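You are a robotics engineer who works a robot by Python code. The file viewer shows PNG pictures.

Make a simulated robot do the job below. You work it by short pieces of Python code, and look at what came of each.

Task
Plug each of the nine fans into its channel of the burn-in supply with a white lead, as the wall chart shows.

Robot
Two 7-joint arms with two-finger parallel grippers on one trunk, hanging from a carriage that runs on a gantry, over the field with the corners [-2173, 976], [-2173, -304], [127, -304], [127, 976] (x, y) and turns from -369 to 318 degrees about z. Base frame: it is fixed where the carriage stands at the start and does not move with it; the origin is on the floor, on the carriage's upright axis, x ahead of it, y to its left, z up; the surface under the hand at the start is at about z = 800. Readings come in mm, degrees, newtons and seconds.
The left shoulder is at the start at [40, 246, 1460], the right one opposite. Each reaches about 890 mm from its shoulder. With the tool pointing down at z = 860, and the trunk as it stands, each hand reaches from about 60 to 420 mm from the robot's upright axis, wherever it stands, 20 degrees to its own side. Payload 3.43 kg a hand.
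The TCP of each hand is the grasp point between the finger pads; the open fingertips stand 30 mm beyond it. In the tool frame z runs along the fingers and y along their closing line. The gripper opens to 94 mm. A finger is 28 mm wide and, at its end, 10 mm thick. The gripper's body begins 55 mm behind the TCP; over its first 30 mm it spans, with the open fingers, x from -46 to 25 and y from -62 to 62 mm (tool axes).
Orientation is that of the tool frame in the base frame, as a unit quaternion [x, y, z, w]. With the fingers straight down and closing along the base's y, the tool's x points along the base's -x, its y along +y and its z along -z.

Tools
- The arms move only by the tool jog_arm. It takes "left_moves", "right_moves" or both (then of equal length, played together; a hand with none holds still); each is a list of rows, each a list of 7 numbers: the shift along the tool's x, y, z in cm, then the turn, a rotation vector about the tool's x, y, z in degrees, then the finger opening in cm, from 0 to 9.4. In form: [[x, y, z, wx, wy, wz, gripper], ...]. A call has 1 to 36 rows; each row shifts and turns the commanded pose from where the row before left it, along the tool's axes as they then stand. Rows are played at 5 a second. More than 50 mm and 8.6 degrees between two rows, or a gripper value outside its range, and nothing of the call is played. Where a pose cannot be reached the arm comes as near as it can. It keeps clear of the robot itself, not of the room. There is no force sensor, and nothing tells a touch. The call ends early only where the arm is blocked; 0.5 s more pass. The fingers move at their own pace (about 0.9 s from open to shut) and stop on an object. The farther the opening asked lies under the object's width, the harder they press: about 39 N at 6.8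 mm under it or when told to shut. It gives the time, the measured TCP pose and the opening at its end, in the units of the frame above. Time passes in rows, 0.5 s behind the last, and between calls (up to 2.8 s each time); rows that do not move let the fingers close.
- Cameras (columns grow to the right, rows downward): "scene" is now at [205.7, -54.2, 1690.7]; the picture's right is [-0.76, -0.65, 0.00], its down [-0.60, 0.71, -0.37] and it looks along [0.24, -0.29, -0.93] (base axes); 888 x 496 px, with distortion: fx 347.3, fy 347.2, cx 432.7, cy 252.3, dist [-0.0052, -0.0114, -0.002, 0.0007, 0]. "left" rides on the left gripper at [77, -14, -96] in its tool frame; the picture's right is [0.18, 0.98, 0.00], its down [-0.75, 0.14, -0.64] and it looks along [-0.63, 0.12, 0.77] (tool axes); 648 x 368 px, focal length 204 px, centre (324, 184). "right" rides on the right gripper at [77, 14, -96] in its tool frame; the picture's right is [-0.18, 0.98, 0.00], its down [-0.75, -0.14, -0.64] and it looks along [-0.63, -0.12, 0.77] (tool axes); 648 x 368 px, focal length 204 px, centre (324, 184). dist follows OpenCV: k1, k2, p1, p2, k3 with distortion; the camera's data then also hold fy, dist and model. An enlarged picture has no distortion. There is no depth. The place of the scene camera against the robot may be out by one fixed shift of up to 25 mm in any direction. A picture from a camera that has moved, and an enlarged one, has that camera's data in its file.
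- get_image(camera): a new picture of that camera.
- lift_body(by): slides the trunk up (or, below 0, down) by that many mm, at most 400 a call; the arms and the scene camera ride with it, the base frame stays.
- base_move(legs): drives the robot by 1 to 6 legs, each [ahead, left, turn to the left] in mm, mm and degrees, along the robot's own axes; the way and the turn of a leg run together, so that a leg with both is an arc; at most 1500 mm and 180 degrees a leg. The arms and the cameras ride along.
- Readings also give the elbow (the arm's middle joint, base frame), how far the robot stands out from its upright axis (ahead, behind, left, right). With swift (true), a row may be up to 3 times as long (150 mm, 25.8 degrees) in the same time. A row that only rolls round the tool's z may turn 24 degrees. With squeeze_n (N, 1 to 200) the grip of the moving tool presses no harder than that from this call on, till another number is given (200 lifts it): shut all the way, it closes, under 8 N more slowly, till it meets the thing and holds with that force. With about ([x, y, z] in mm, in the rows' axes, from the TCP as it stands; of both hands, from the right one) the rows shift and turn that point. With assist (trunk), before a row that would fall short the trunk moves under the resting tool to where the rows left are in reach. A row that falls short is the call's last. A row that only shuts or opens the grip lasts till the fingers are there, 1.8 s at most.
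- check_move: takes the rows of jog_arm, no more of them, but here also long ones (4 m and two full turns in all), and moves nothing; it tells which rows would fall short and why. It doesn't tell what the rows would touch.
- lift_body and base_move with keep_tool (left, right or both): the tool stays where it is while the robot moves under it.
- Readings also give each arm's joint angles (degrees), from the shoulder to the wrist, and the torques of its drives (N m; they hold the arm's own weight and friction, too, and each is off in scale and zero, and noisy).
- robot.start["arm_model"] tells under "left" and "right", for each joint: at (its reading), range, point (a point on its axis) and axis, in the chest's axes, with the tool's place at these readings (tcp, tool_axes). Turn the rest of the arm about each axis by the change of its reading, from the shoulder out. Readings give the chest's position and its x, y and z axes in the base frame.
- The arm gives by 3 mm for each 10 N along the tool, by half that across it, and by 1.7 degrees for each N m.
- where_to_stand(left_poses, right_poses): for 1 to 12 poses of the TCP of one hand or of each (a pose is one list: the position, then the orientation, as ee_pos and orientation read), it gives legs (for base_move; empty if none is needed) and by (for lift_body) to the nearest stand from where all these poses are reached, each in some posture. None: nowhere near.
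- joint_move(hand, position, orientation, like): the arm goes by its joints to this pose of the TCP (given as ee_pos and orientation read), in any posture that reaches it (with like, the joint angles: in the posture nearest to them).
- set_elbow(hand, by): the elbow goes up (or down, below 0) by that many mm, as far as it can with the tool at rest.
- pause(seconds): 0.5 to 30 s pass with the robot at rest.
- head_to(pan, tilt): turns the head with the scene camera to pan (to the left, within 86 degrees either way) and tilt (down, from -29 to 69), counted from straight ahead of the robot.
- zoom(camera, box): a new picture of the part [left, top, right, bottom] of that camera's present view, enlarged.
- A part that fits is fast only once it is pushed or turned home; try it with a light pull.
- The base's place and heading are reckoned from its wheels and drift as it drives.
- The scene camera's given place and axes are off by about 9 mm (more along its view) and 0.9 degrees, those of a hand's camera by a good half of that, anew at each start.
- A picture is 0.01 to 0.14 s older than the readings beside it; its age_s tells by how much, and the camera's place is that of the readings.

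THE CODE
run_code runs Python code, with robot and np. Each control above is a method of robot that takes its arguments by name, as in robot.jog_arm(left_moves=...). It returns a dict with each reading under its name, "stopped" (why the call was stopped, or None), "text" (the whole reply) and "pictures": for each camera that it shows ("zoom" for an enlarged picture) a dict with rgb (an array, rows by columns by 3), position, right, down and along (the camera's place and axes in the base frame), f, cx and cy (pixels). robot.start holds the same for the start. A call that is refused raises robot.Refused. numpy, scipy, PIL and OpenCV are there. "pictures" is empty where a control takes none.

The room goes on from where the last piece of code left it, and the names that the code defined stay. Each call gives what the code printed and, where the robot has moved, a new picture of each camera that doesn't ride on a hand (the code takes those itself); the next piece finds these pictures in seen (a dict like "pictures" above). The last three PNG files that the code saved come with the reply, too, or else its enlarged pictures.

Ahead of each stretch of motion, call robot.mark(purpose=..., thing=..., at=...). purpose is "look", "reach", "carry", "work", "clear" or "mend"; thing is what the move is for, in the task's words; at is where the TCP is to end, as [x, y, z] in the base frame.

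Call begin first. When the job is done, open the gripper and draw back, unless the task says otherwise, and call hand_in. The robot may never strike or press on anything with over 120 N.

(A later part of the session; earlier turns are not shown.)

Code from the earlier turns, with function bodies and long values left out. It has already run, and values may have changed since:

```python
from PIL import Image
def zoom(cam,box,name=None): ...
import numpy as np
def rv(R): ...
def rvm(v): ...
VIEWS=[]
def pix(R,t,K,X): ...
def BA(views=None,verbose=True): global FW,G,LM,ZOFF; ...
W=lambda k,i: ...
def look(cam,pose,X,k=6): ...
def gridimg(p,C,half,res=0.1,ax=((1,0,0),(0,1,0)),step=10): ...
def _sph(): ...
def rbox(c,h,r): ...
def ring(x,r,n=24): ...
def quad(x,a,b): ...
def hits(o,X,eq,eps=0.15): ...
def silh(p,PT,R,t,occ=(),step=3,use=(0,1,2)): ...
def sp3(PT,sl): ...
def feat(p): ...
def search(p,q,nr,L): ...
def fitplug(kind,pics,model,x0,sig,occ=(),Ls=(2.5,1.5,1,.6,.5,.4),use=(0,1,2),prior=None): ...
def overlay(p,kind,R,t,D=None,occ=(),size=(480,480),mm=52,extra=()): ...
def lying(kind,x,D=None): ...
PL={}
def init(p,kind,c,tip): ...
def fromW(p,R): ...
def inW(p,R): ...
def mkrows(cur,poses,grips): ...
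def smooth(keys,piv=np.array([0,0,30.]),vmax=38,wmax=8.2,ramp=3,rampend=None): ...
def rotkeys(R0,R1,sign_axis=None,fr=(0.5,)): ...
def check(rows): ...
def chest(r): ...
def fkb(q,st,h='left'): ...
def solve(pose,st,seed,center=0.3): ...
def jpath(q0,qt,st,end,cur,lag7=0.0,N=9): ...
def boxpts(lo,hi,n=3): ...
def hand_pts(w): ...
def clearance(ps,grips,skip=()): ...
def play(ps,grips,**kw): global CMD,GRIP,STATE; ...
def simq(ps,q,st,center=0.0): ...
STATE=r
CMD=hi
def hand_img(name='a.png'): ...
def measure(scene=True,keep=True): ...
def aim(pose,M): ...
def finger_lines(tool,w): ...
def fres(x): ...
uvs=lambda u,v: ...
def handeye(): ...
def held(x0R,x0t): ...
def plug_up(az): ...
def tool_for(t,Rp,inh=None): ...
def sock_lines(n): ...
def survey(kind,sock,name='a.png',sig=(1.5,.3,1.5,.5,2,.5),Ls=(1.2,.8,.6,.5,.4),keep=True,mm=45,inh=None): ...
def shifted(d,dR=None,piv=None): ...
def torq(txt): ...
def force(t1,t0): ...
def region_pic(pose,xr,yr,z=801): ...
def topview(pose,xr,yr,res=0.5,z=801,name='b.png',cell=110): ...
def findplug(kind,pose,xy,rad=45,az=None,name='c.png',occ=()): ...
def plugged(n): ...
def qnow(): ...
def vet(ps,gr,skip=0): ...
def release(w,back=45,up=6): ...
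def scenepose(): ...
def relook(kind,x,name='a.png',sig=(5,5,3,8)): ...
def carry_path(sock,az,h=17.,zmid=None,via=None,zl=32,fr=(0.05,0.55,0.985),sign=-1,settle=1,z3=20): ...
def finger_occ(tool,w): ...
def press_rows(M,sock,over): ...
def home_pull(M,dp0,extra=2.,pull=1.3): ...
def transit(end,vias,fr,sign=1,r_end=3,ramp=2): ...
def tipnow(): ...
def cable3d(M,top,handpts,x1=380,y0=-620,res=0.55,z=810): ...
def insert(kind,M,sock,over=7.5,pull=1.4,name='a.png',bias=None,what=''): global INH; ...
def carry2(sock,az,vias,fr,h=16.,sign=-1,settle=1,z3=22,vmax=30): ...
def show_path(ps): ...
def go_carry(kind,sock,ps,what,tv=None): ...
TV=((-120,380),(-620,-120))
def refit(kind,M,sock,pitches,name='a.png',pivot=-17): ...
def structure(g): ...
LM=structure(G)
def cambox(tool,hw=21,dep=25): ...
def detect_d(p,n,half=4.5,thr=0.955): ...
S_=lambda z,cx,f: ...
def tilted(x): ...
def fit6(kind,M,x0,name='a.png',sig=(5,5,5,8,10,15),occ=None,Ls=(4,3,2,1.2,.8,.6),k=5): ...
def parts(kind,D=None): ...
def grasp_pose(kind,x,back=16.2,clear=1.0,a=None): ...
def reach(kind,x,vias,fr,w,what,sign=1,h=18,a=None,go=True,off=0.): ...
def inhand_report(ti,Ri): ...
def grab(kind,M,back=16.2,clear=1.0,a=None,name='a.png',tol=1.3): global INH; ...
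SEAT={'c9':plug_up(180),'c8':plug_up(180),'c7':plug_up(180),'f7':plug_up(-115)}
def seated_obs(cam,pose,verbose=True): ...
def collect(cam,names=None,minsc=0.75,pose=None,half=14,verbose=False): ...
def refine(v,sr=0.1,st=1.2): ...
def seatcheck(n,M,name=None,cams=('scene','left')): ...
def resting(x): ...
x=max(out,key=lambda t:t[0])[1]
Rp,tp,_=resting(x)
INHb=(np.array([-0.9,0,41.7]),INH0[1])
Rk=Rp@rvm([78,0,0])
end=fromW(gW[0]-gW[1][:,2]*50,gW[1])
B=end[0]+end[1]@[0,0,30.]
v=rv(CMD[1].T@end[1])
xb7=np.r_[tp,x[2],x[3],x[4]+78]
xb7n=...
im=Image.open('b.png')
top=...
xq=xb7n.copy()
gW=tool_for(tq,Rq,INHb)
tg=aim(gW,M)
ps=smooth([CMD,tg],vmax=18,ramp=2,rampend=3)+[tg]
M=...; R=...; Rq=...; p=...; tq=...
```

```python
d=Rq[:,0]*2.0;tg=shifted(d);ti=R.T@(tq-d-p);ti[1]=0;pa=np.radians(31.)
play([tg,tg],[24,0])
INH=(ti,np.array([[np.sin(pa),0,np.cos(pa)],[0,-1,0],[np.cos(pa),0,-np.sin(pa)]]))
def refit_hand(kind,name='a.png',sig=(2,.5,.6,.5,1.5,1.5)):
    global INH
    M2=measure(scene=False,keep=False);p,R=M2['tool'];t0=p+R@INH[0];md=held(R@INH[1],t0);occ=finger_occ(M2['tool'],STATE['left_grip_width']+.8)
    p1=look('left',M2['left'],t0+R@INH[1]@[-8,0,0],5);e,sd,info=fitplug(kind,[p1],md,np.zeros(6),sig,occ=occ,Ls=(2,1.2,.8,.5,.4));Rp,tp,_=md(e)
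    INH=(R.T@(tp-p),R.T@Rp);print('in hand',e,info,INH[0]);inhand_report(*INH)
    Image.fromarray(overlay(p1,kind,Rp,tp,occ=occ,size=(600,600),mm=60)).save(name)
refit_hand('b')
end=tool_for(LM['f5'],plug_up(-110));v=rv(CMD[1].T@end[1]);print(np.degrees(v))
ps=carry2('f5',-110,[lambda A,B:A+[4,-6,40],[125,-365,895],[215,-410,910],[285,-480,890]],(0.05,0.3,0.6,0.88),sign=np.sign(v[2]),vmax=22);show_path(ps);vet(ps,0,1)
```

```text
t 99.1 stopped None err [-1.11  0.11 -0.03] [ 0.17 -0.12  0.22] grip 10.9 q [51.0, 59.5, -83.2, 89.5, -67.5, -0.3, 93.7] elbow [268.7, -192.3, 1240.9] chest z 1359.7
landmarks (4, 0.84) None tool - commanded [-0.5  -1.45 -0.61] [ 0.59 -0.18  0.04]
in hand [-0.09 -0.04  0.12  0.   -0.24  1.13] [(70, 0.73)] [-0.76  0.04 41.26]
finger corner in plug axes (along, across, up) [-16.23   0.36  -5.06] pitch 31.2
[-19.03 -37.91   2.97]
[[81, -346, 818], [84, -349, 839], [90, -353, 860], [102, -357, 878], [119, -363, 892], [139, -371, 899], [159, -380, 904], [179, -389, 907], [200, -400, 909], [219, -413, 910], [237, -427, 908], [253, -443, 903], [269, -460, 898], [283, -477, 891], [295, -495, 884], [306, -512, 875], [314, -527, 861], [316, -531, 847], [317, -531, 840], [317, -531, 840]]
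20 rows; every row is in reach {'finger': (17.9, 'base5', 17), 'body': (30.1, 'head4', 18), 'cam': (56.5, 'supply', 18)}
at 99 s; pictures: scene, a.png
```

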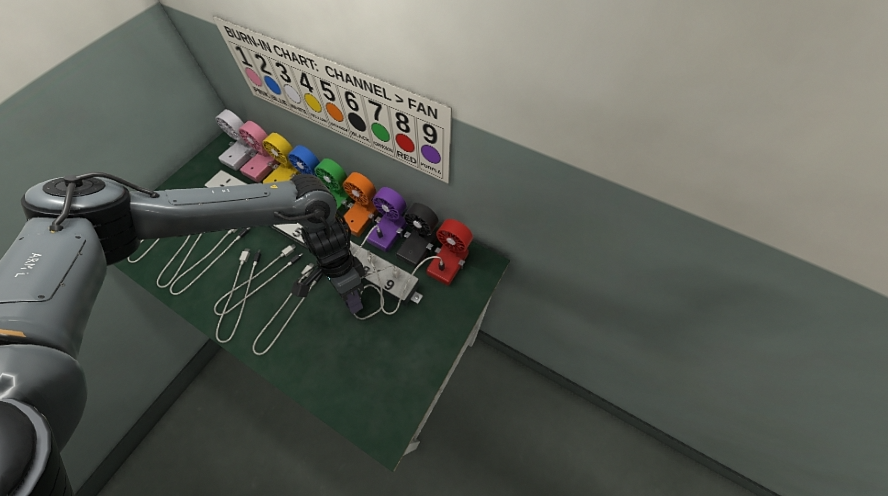

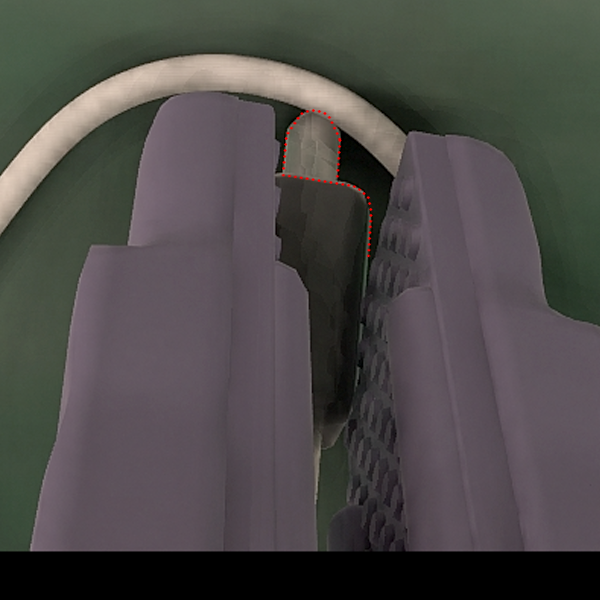

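```python
def planar(inh):
    pa=np.arctan2(inh[1][0,0],inh[1][2,0]);return (inh[0]*[1,0,1],np.array([[np.sin(pa),0,np.cos(pa)],[0,-1,0],[np.cos(pa),0,-np.sin(pa)]]))
INH=planar(INH)
ps=carry2('f5',-110,[lambda A,B:A+[4,-4,40],[125,-358,890],[215,-400,893],[285,-480,872]],(0.05,0.3,0.6,0.88),sign=np.sign(v[2]),vmax=22,z3=14);show_path(ps)
if vet(ps,0,1):
    robot.mark(purpose='carry',thing='barrel plug of the channel 7 lead to the green fan',at=ps[-1][0].tolist())
    rest=ps[12:];play(ps[:12],0);sp_=scenepose();topview(sp_,*TV,0.55,name='c.png',z=810);hand_img('b.png')
    p=look('scene',sp_,[130,-430,850],4);Image.fromarray(p['rgb']).resize((1554,871),Image.LANCZOS).save('a.png')
```

```text
[[81, -345, 817], [84, -347, 838], [89, -350, 859], [102, -353, 876], [119, -356, 888], [139, -363, 891], [160, -371, 892], [180, -380, 893], [200, -390, 893], [219, -403, 893], [235, -418, 891], [250, -434, 887], [264, -451, 881], [277, -468, 876], [289, -486, 870], [301, -504, 865], [311, -522, 857], [316, -530, 846], [317, -531, 840], [317, -531, 840]]
20 rows; every row is in reach {'finger': (18.2, 'base5', 17), 'body': (28.9, 'head4', 17), 'cam': (56.2, 'supply', 18)}
t 102.0 stopped None err [ 1.05  0.74 -0.59] [ 0.31 -0.2   0.05] grip 10.9 q [46.8, 83.3, -76.5, 92.9, -41.7, 3.2, 77.0] elbow [328.3, -90.6, 1316.0] chest z 1359.7
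at 102 s; pictures: scene, c.png, b.png, a.png
```

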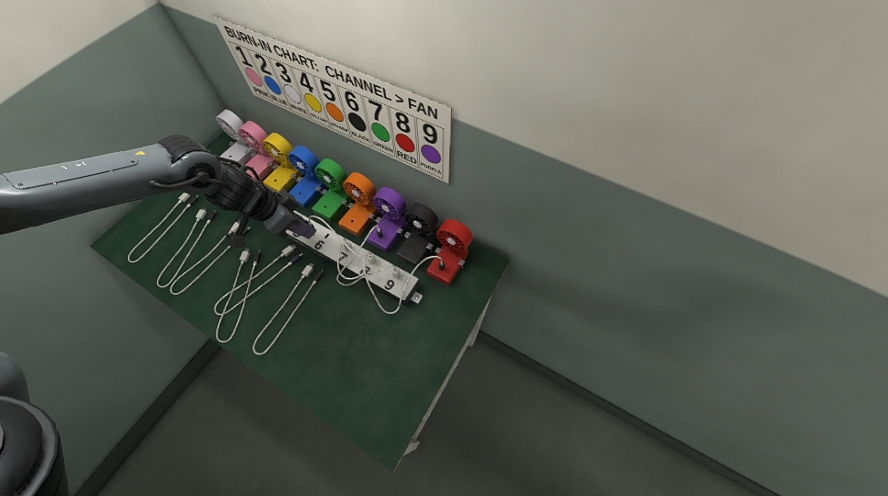

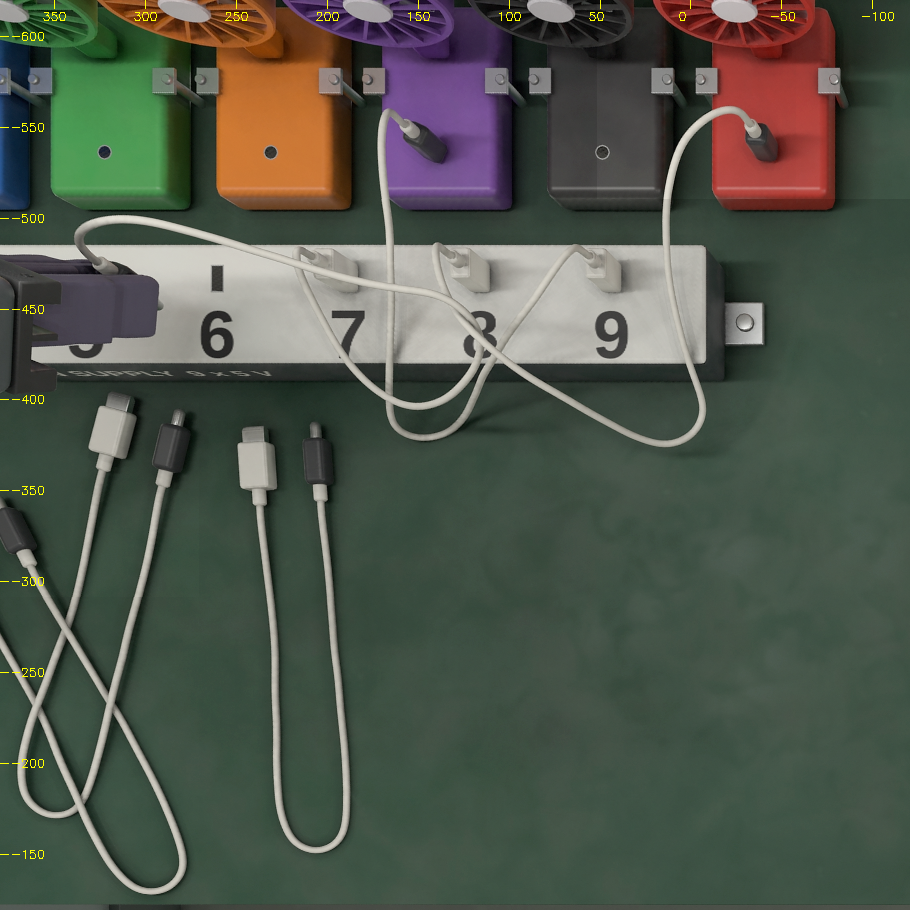

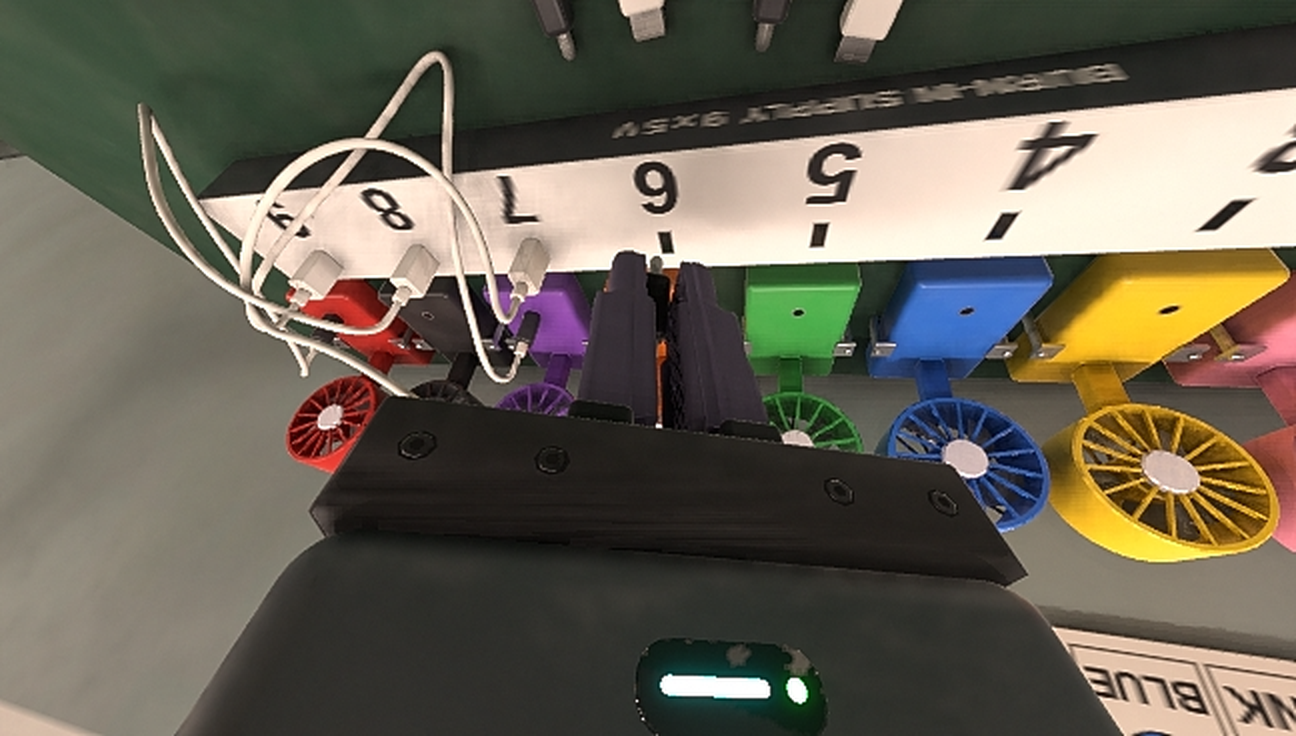

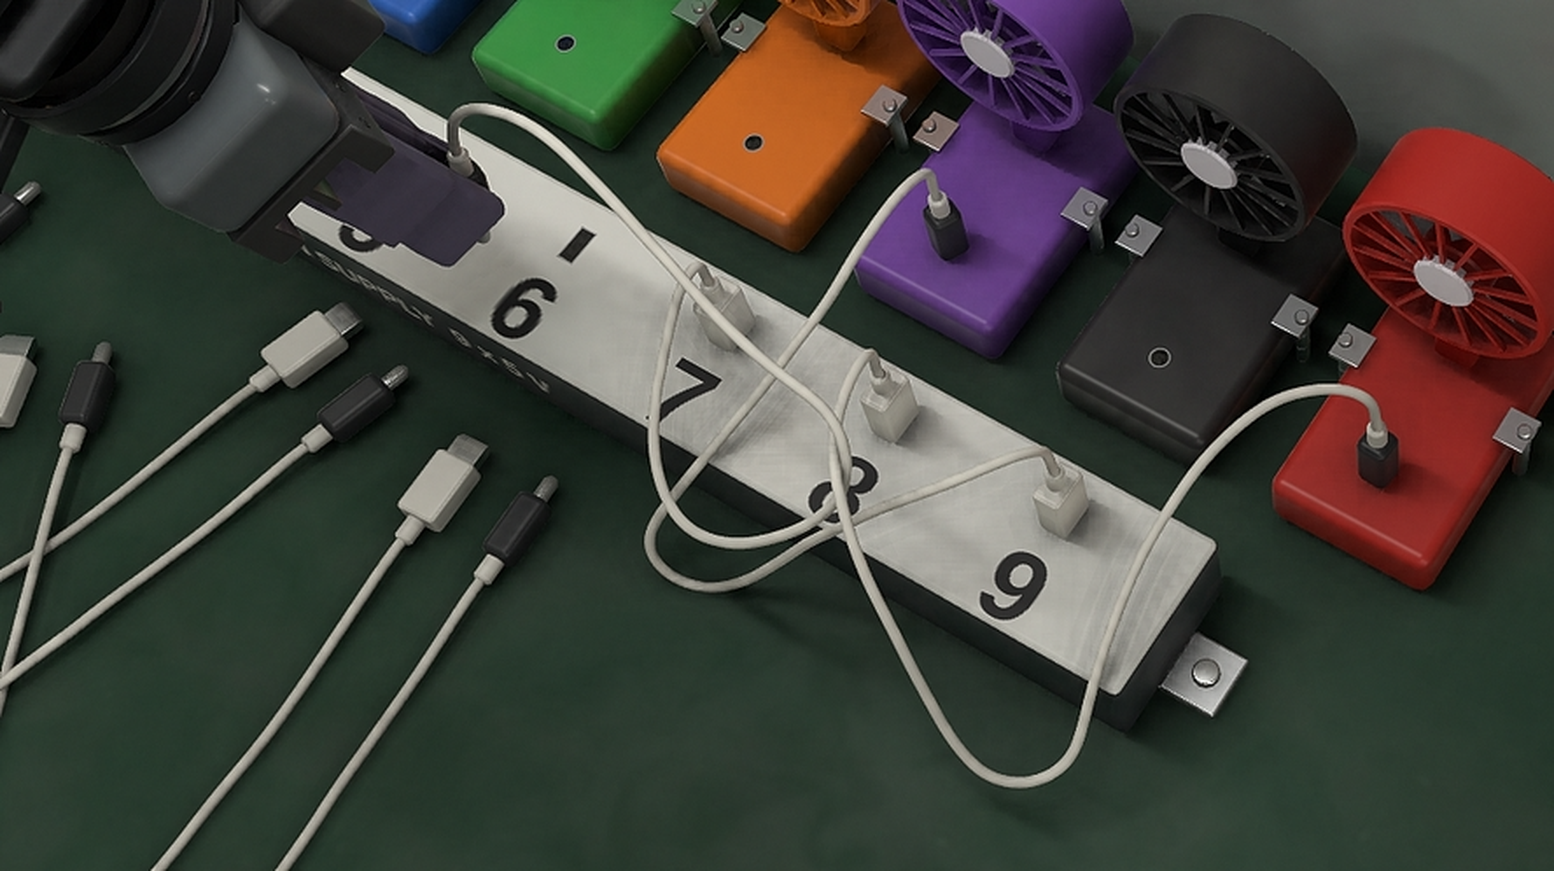

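```python
M=go_carry('b','f5',rest,'barrel plug of the channel 7 lead to the green fan')
```

```text
t 103.9 stopped None err [0.69 1.05 0.47] [ 0.31 -0.22  0.34] grip 10.7 q [46.1, 68.7, -78.4, 63.6, -28.5, 12.6, 66.9] elbow [298.0, -149.3, 1263.3] chest z 1362.5
landmarks (9, 0.96) (27, 0.52) tool - commanded [ 0.78  0.64 -1.45] [ 0.27 -0.2   0.22]
fit [ 0.    0.03  0.4   0.07 -0.32  0.21] [0.24 0.08 0.37 0.49 0.64 0.37] [(82, 0.73), (29, 0.59)]
tip - socket [1.1  1.26 4.88] face - socket [ 1.08  1.15 14.43] axis [  0.11   0.64 -57.3 ] width dir [-53.9   19.46   0.12]
at 104 s; pictures: scene, a.png, b.png, c.png
```

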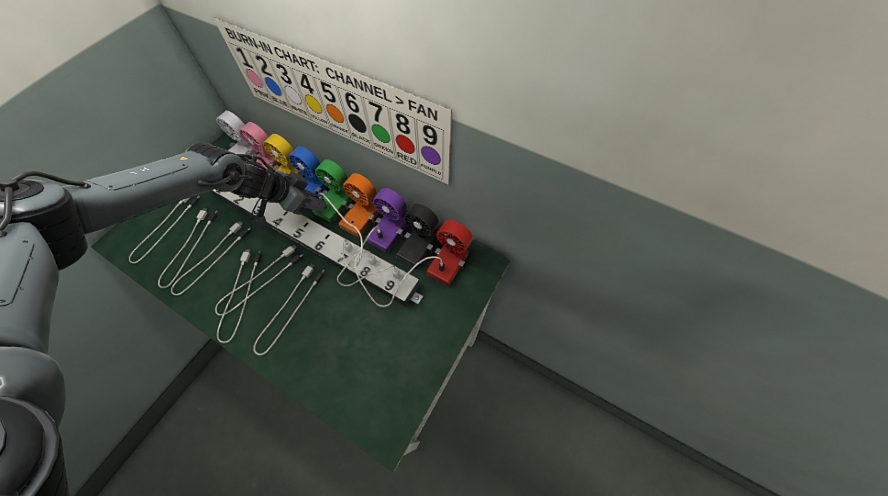

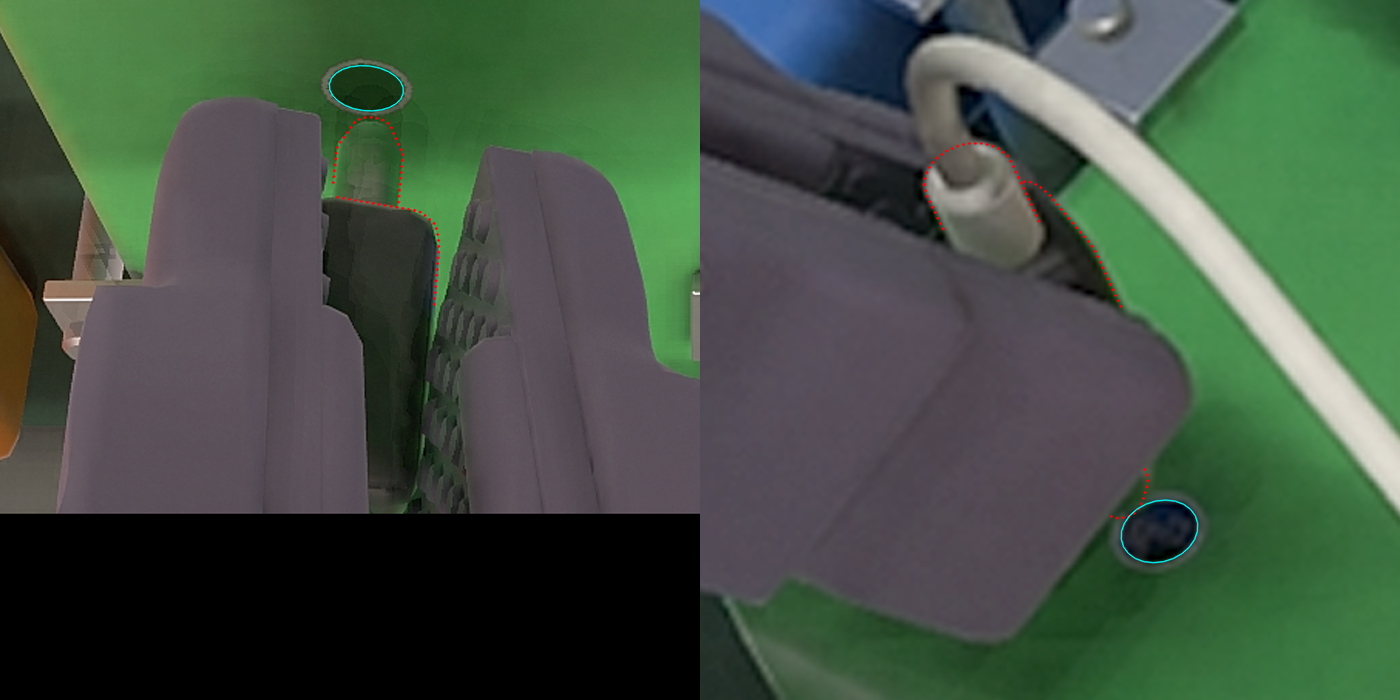

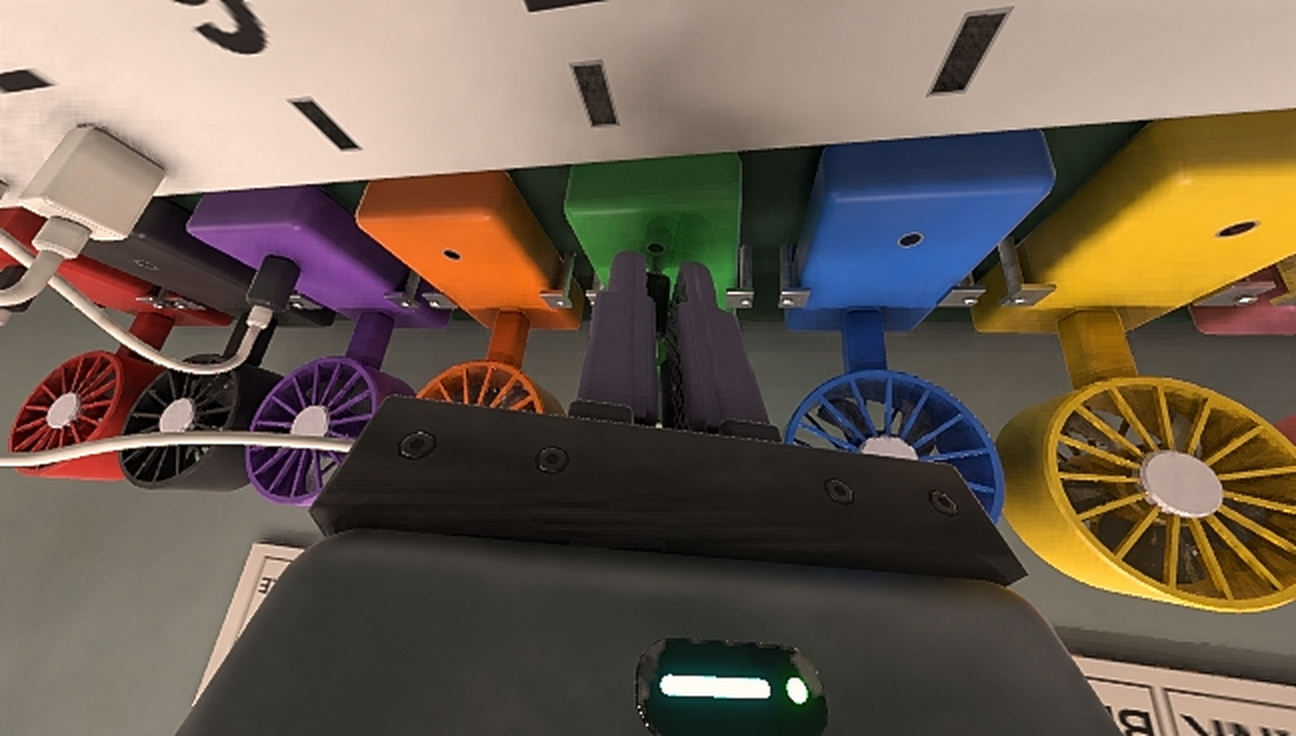

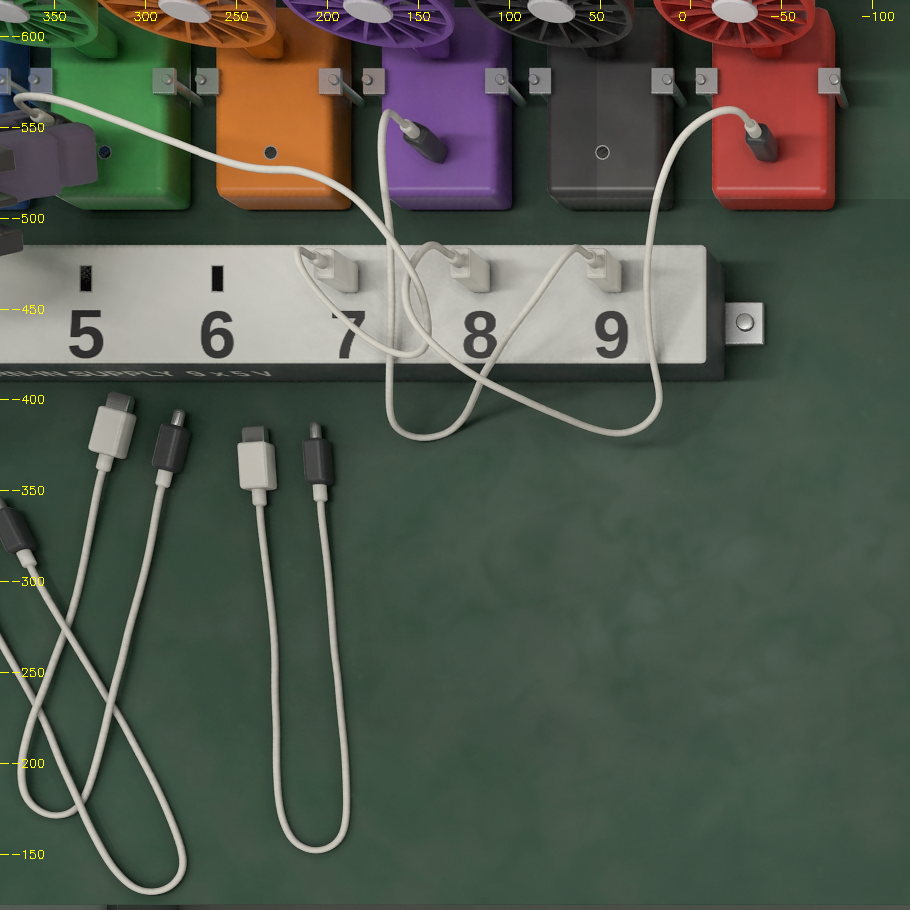

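```python
fw=M['tool'][1][:,2]*[1,1,0];fw/=np.linalg.norm(fw)
M=insert('b',M,'f5',over=7.,what='green fan',bias=-0.3*fw+[0,0,0.15])
```

```text
t 106.1 stopped None err [ 0.39  1.83 -0.95] [ 0.22 -0.33  0.21] grip 10.7 q [44.9, 67.0, -78.3, 61.4, -27.3, 12.9, 66.3] elbow [293.4, -154.2, 1255.6] chest z 1362.2
force [ 0.1  -0.58 -0.5 ]
landmarks (9, 1.16) (23, 0.49) tool - commanded [ 0.61  1.14 -2.68] [ 0.21 -0.34  0.23]
fit [-0.07 -0.11  0.26  0.03 -0.2   0.03] [0.24 0.12 0.46 0.49 0.83 0.46] [(39, 0.77), (25, 0.52)]
tip - socket [ 0.24  0.98 -9.15] face - socket [0.19 0.85 0.4 ] axis [  0.29   0.78 -57.29] width dir [-53.89  19.48  -0.  ]
give [-0.17  0.5  -1.23]
at 106 s; pictures: scene, a.png
```

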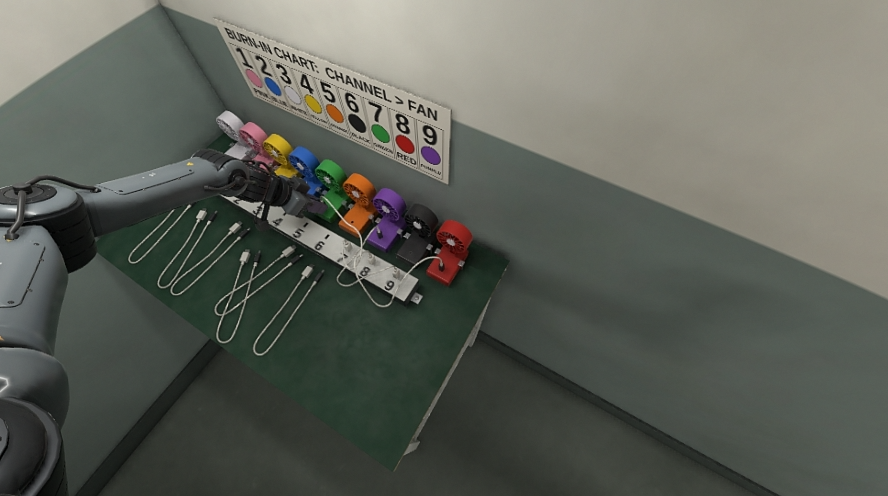

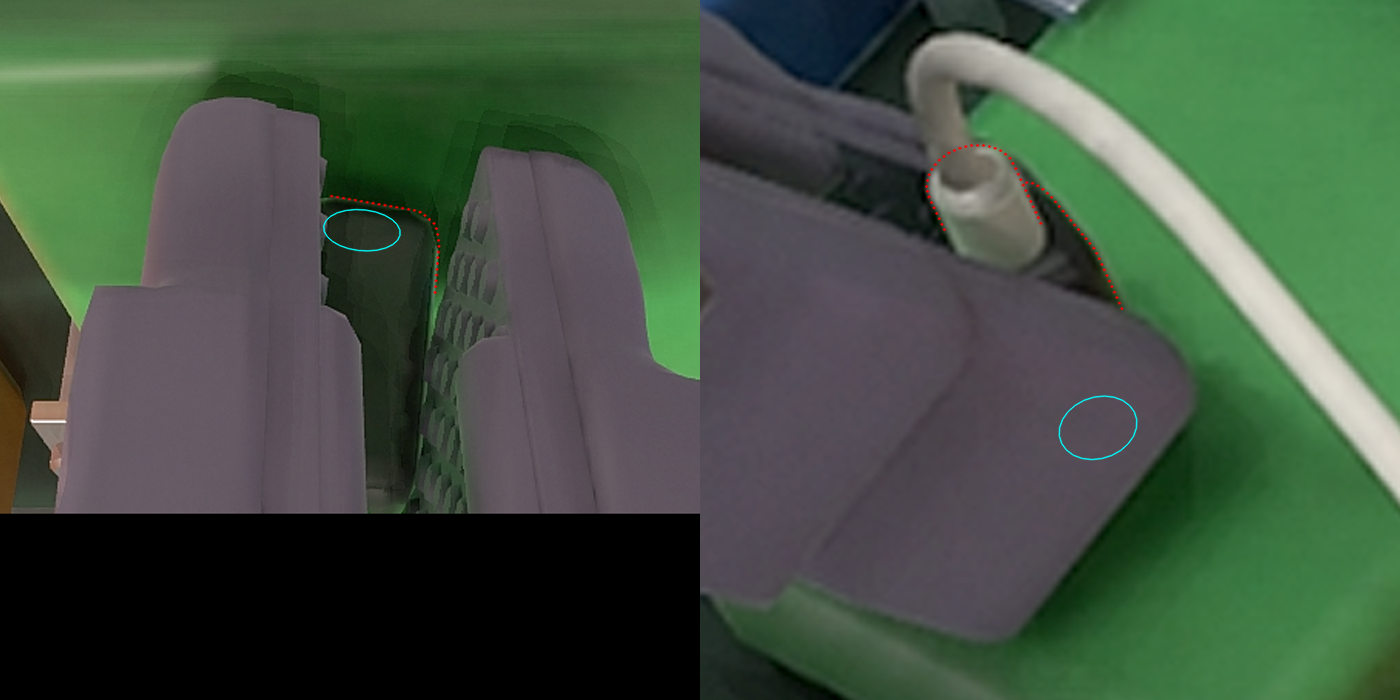

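```python
SEAT['f5']=M['Rp'];release(27,back=70);plugged('f5');M=measure(keep=False);seatcheck('f5',M,'b.png')
x6=findplug('u',M['scene'],PL['u',6][:2]+[0,12],rad=15,az=PL['u',6][3],name=None)
M=reach('u',x6,[[300,-420,925],lambda B:B+[3,-2,32]],(0.5,0.96),27,'USB plug of the white lead for channel 6')
topview(M['scene'],*TV,0.55,name='c.png',z=810)
```

```text
t 108.0 stopped None err [-1.13  3.21 -1.  ] [-0.01 -0.15  0.42] grip 26.7 q [44.3, 79.8, -75.2, 77.0, -29.6, 11.4, 69.6] elbow [320.7, -102.6, 1304.5] chest z 1362.5
landmarks (17, 1.05) (25, 0.51) tool - commanded [-0.31  2.94 -2.6 ] [-0.02  0.06  0.26]
seat f5 [-0.01  0.16 -0.16 -0.83  0.25 -2.02] sd z 0.16 [(62, 0.63), (145, 0.82)]
found u [ 245.53 -378.36  800.3   -86.2 ] 5.08 [(107, 0.95)]
23 rows; every row is in reach {'finger': (19.0, 'table', 21), 'body': (33.4, 'table', 22), 'cam': (123.5, 'supply', 0)}
t 112.8 stopped None err [ 0.46 -0.17 -0.23] [0.26 0.17 0.03] grip 26.7 q [24.3, 74.9, -106.4, 93.9, 54.2, -18.2, -100.0] elbow [312.5, -74.2, 1252.0] chest z 1361.5
landmarks (23, 0.59) (12, 0.62) tool - commanded [-0.44 -1.24  0.07] [0.41 0.18 0.01]
hand camera [ 245.32 -378.22  800.7   -86.28] [0.1  0.28 0.52 0.19] [(152, 0.93)] shift [-0.22  0.14  0.4  -0.08]
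at 113 s; pictures: scene, b.png, a.png, c.png
```

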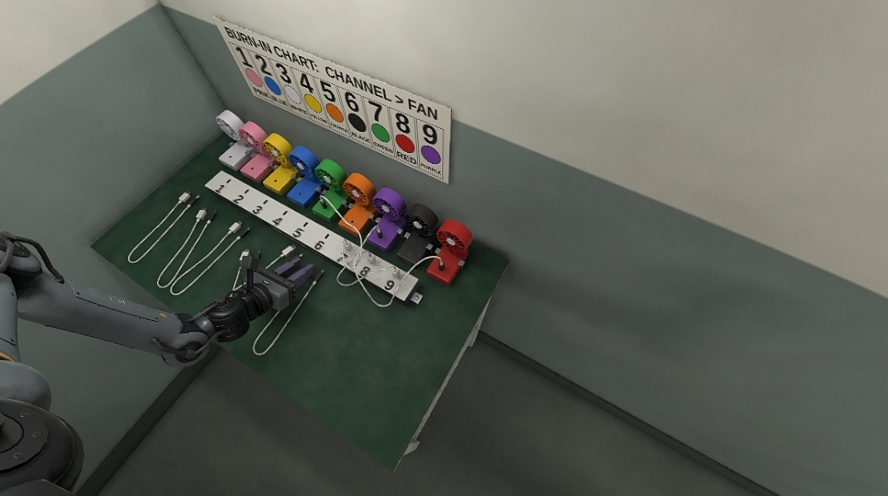

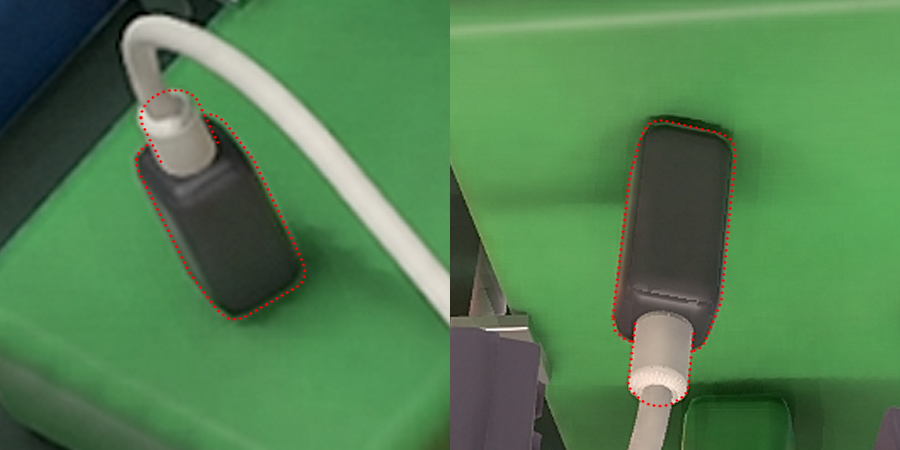

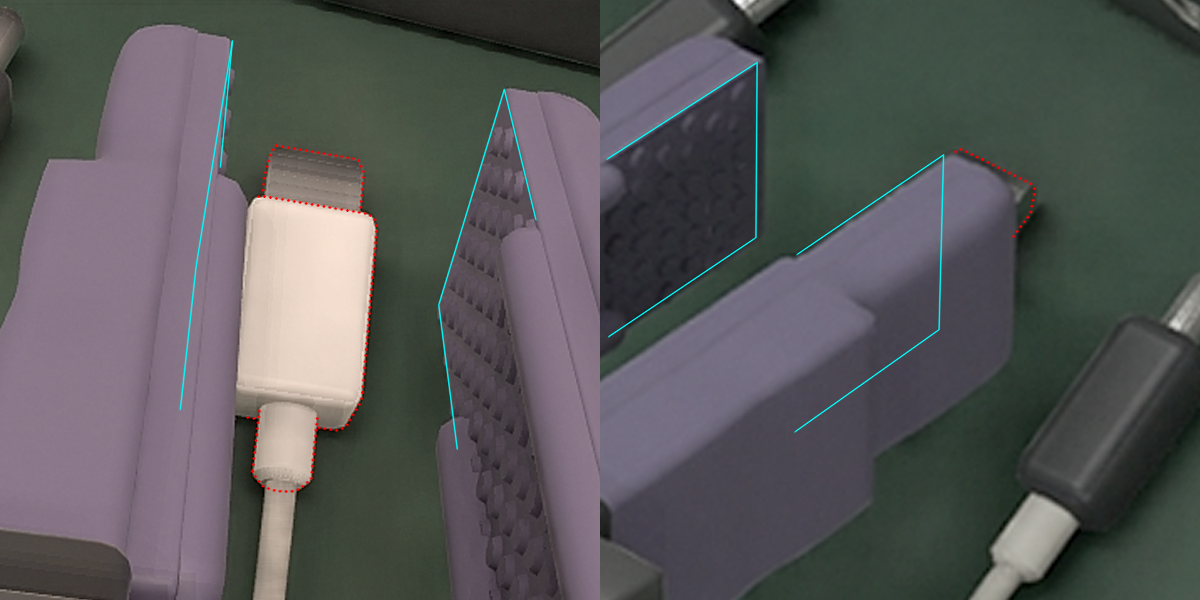

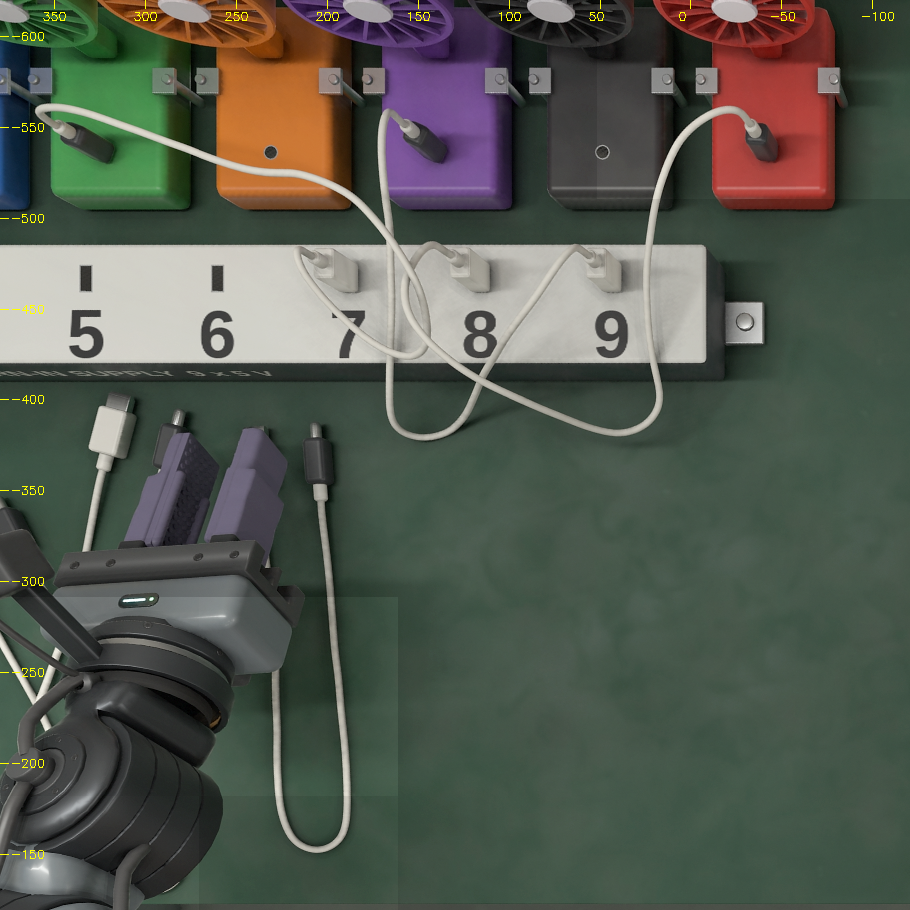

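```python
grab('u',M);INH=planar(INH)
ps=carry2('c6',180,[lambda A,B:A+[0,0,26],[247,-410,866]],(0.05,0.55),z3=12,h=15.5);show_path(ps)
if vet(ps,0,2): M=go_carry('u','c6',ps,'USB plug of the white lead to channel 6')
```

```text
t 113.8 stopped None err [-1.42  2.05  1.24] [0.16 0.18 0.03] grip 26.7 q [22.6, 71.8, -106.4, 89.7, 56.0, -17.9, -99.1] elbow [305.1, -78.9, 1232.9] chest z 1361.5
landmarks (17, 0.63) None tool - commanded [-0.2   0.77  0.69] [0.38 0.18 0.1 ]
left to go [-0.19 -2.13 -0.66] [0.06 0.21 0.33 0.16] [(208, 0.95)]
t 114.7 stopped None err [1.77 2.58 2.2 ] [0.09 0.19 0.21] grip 14.7 q [22.6, 71.7, -106.3, 89.5, 56.2, -17.7, -99.0] elbow [306.7, -76.1, 1231.4] chest z 1361.4
landmarks (17, 0.57) None tool - commanded [0.8  2.35 1.41] [0.24 0.22 0.08]
in hand [ 1.3  -0.09  0.04  0.1   0.78 -0.79] [(105, 0.95)] [-0.82  0.1  42.88]
finger corner in plug axes (along, across, up) [-17.43  -0.17  -4.79] pitch 29.2
[[247, -380, 816], [247, -380, 833], [247, -382, 841], [247, -385, 848], [247, -389, 854], [247, -394, 859], [247, -399, 863], [247, -405, 865], [247, -410, 866], [247, -416, 866], [247, -422, 866], [247, -429, 866], [247, -437, 866], [247, -444, 866], [247, -450, 865], [247, -456, 862], [247, -458, 853], [247, -458, 853]]
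18 rows; every row is in reach {'finger': (19.8, 'supply', 15), 'body': (48.0, 'head5', 14), 'cam': (72.6, 'supply', 14)}
t 118.7 stopped None err [ 0.5   0.22 -0.18] [0.14 0.24 0.08] grip 14.6 q [63.6, 52.3, -93.1, 35.3, -71.4, 38.1, -17.2] elbow [242.1, -241.3, 1254.6] chest z 1359.7
landmarks (9, 8.71) (31, 0.6) tool - commanded [ 2.13 -1.43 -1.68] [0.32 0.23 0.07]
fit [ 0.99 -0.1   0.24  0.07  0.1  -0.08] [0.13 0.08 0.18 0.47 0.92 0.42] [(102, 0.52), (65, 0.38)]
tip - socket [ 2.16 -1.31  3.62] face - socket [ 2.21 -1.35 12.92] axis [ -0.33   0.24 -57.3 ] width dir [-0.   57.3   0.24]
at 119 s; pictures: scene, a.png, b.png, c.png
```

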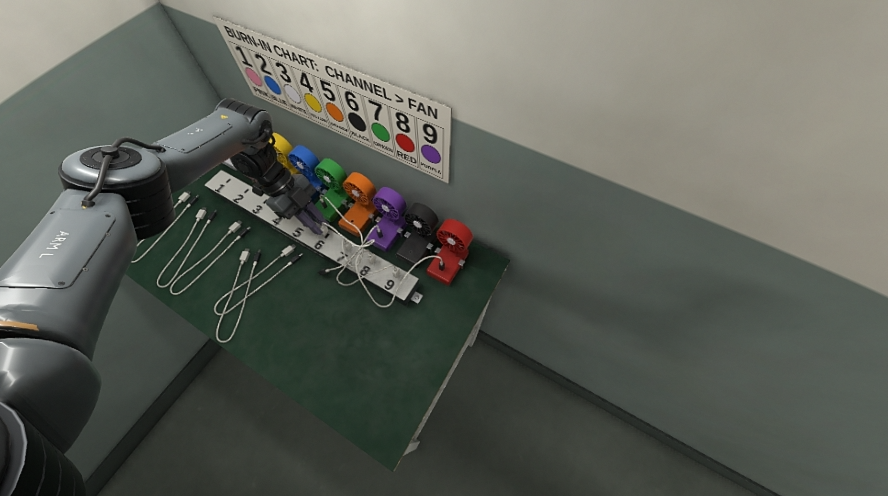

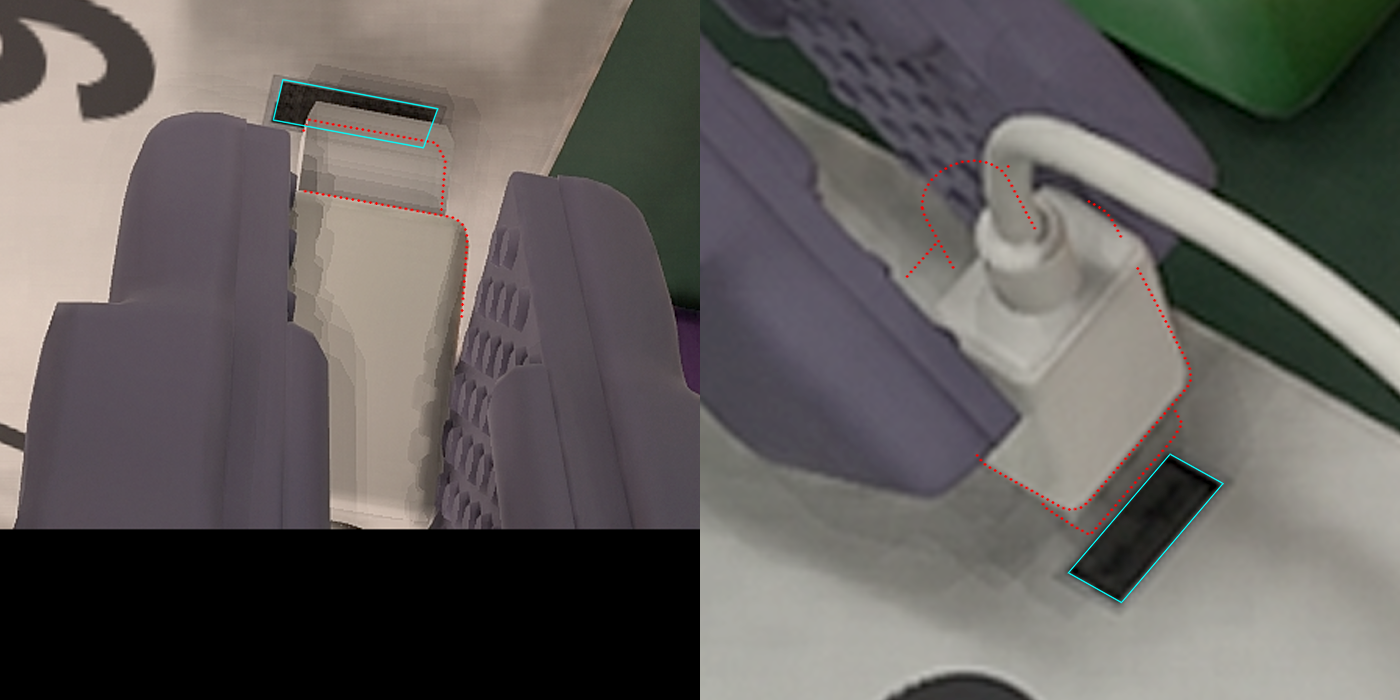

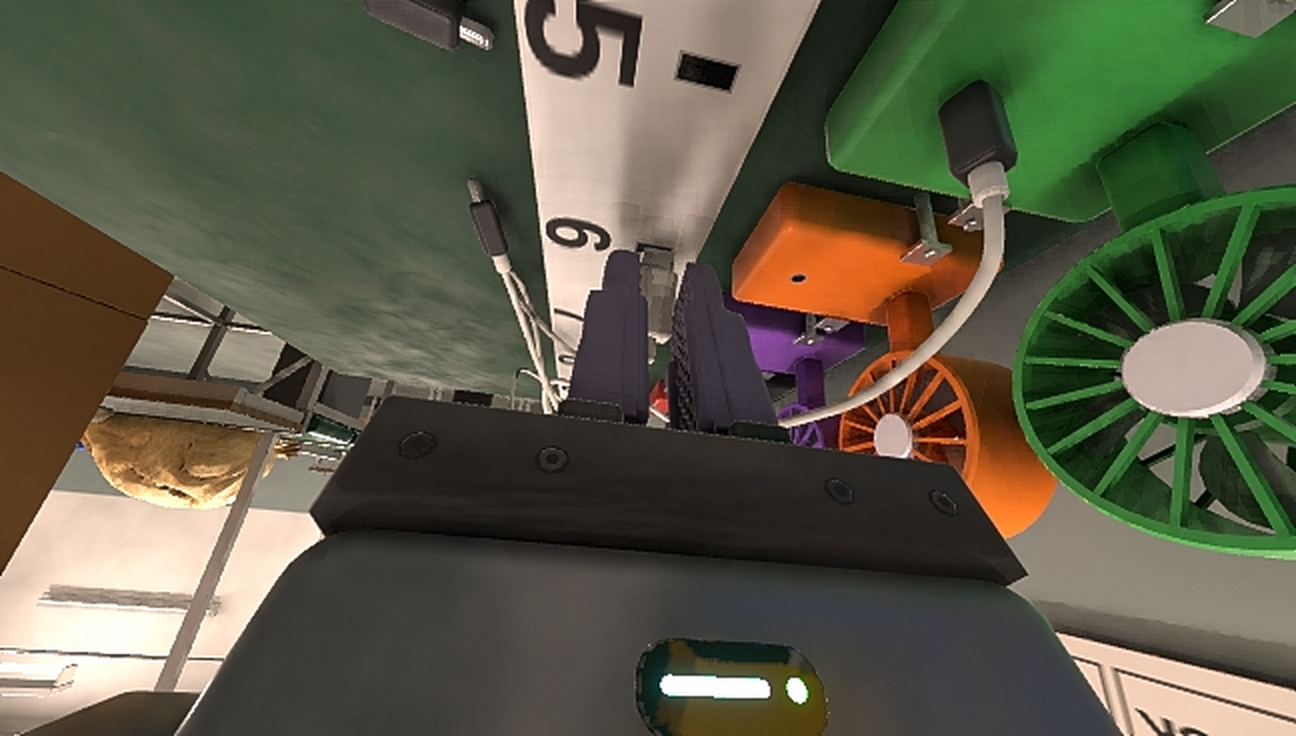

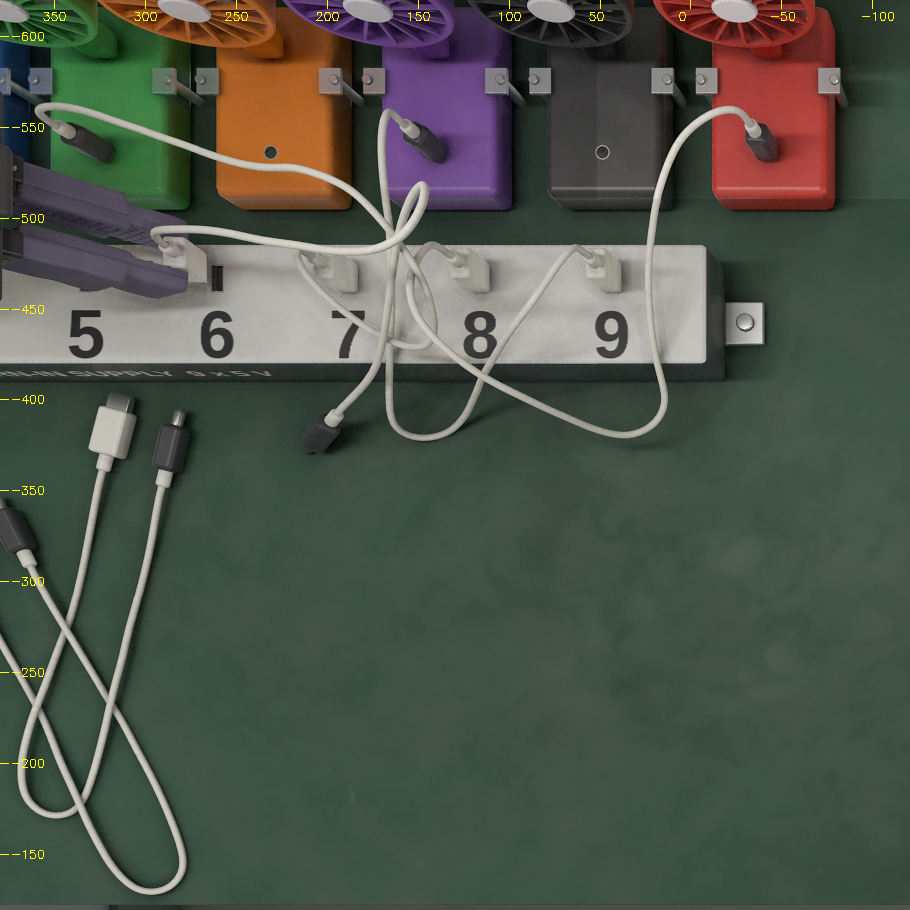

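```python
print(VIEWS[-2]['names'],VIEWS[-2]['e']);VIEWS.pop(-2)
t0=LM['c6']+[0,0,20];M['pl']=[look('left',M['left'],t0,4),look('scene',M['scene'],t0)]
refit('u',M,'c6',[-18,-14,-10,-6],pivot=-5);inhand_report(*M['inh']);print(M['inh'][1].T@(np.array([13.5,0,30])-M['inh'][0]))
p=look('scene',M['scene'],[170,-430,860],5);Image.fromarray(p['rgb']).resize((1554,871),Image.LANCZOS).save('b.png')
```

```text
['c5', 'f6', 'd5_1', 'd5_3', 'd6_0', 'd6_1', 'd6_2', 'd7_2', 'd8_3'] [ 0.03 -0.01 -0.11  1.54 -2.   -1.59]
-18 [  1.35  -0.07   0.3    0.07 -10.8   -0.05] [(95, 0.84), (59, 0.75)]
-14 [  1.36  -0.07   0.3    0.07 -10.76  -0.05] [(95, 0.84), (59, 0.75)]
-10 [  1.36  -0.07   0.3    0.07 -10.74  -0.05] [(95, 0.83), (59, 0.75)]
-6 [  1.36  -0.07   0.3    0.06 -10.71  -0.05] [(95, 0.83), (59, 0.75)]
best [  1.35  -0.07   0.3    0.07 -10.8   -0.05] [0.12 0.07 0.14 0.88 0.58 0.27] tip [ 4.92 -1.28  3.5 ] axis [ 10.51   0.28 -56.33]
(array([ 0.88,  0.07, 43.38]), array([[ 0.64,  0.  ,  0.77],
       [ 0.  , -1.  ,  0.  ],
       [ 0.77,  0.  , -0.64]]))
finger corner in plug axes (along, across, up) [-19.5    0.05  -2.42] pitch 40.0
[-2.14  0.09 18.27]
at 119 s; pictures: a.png, b.png
```

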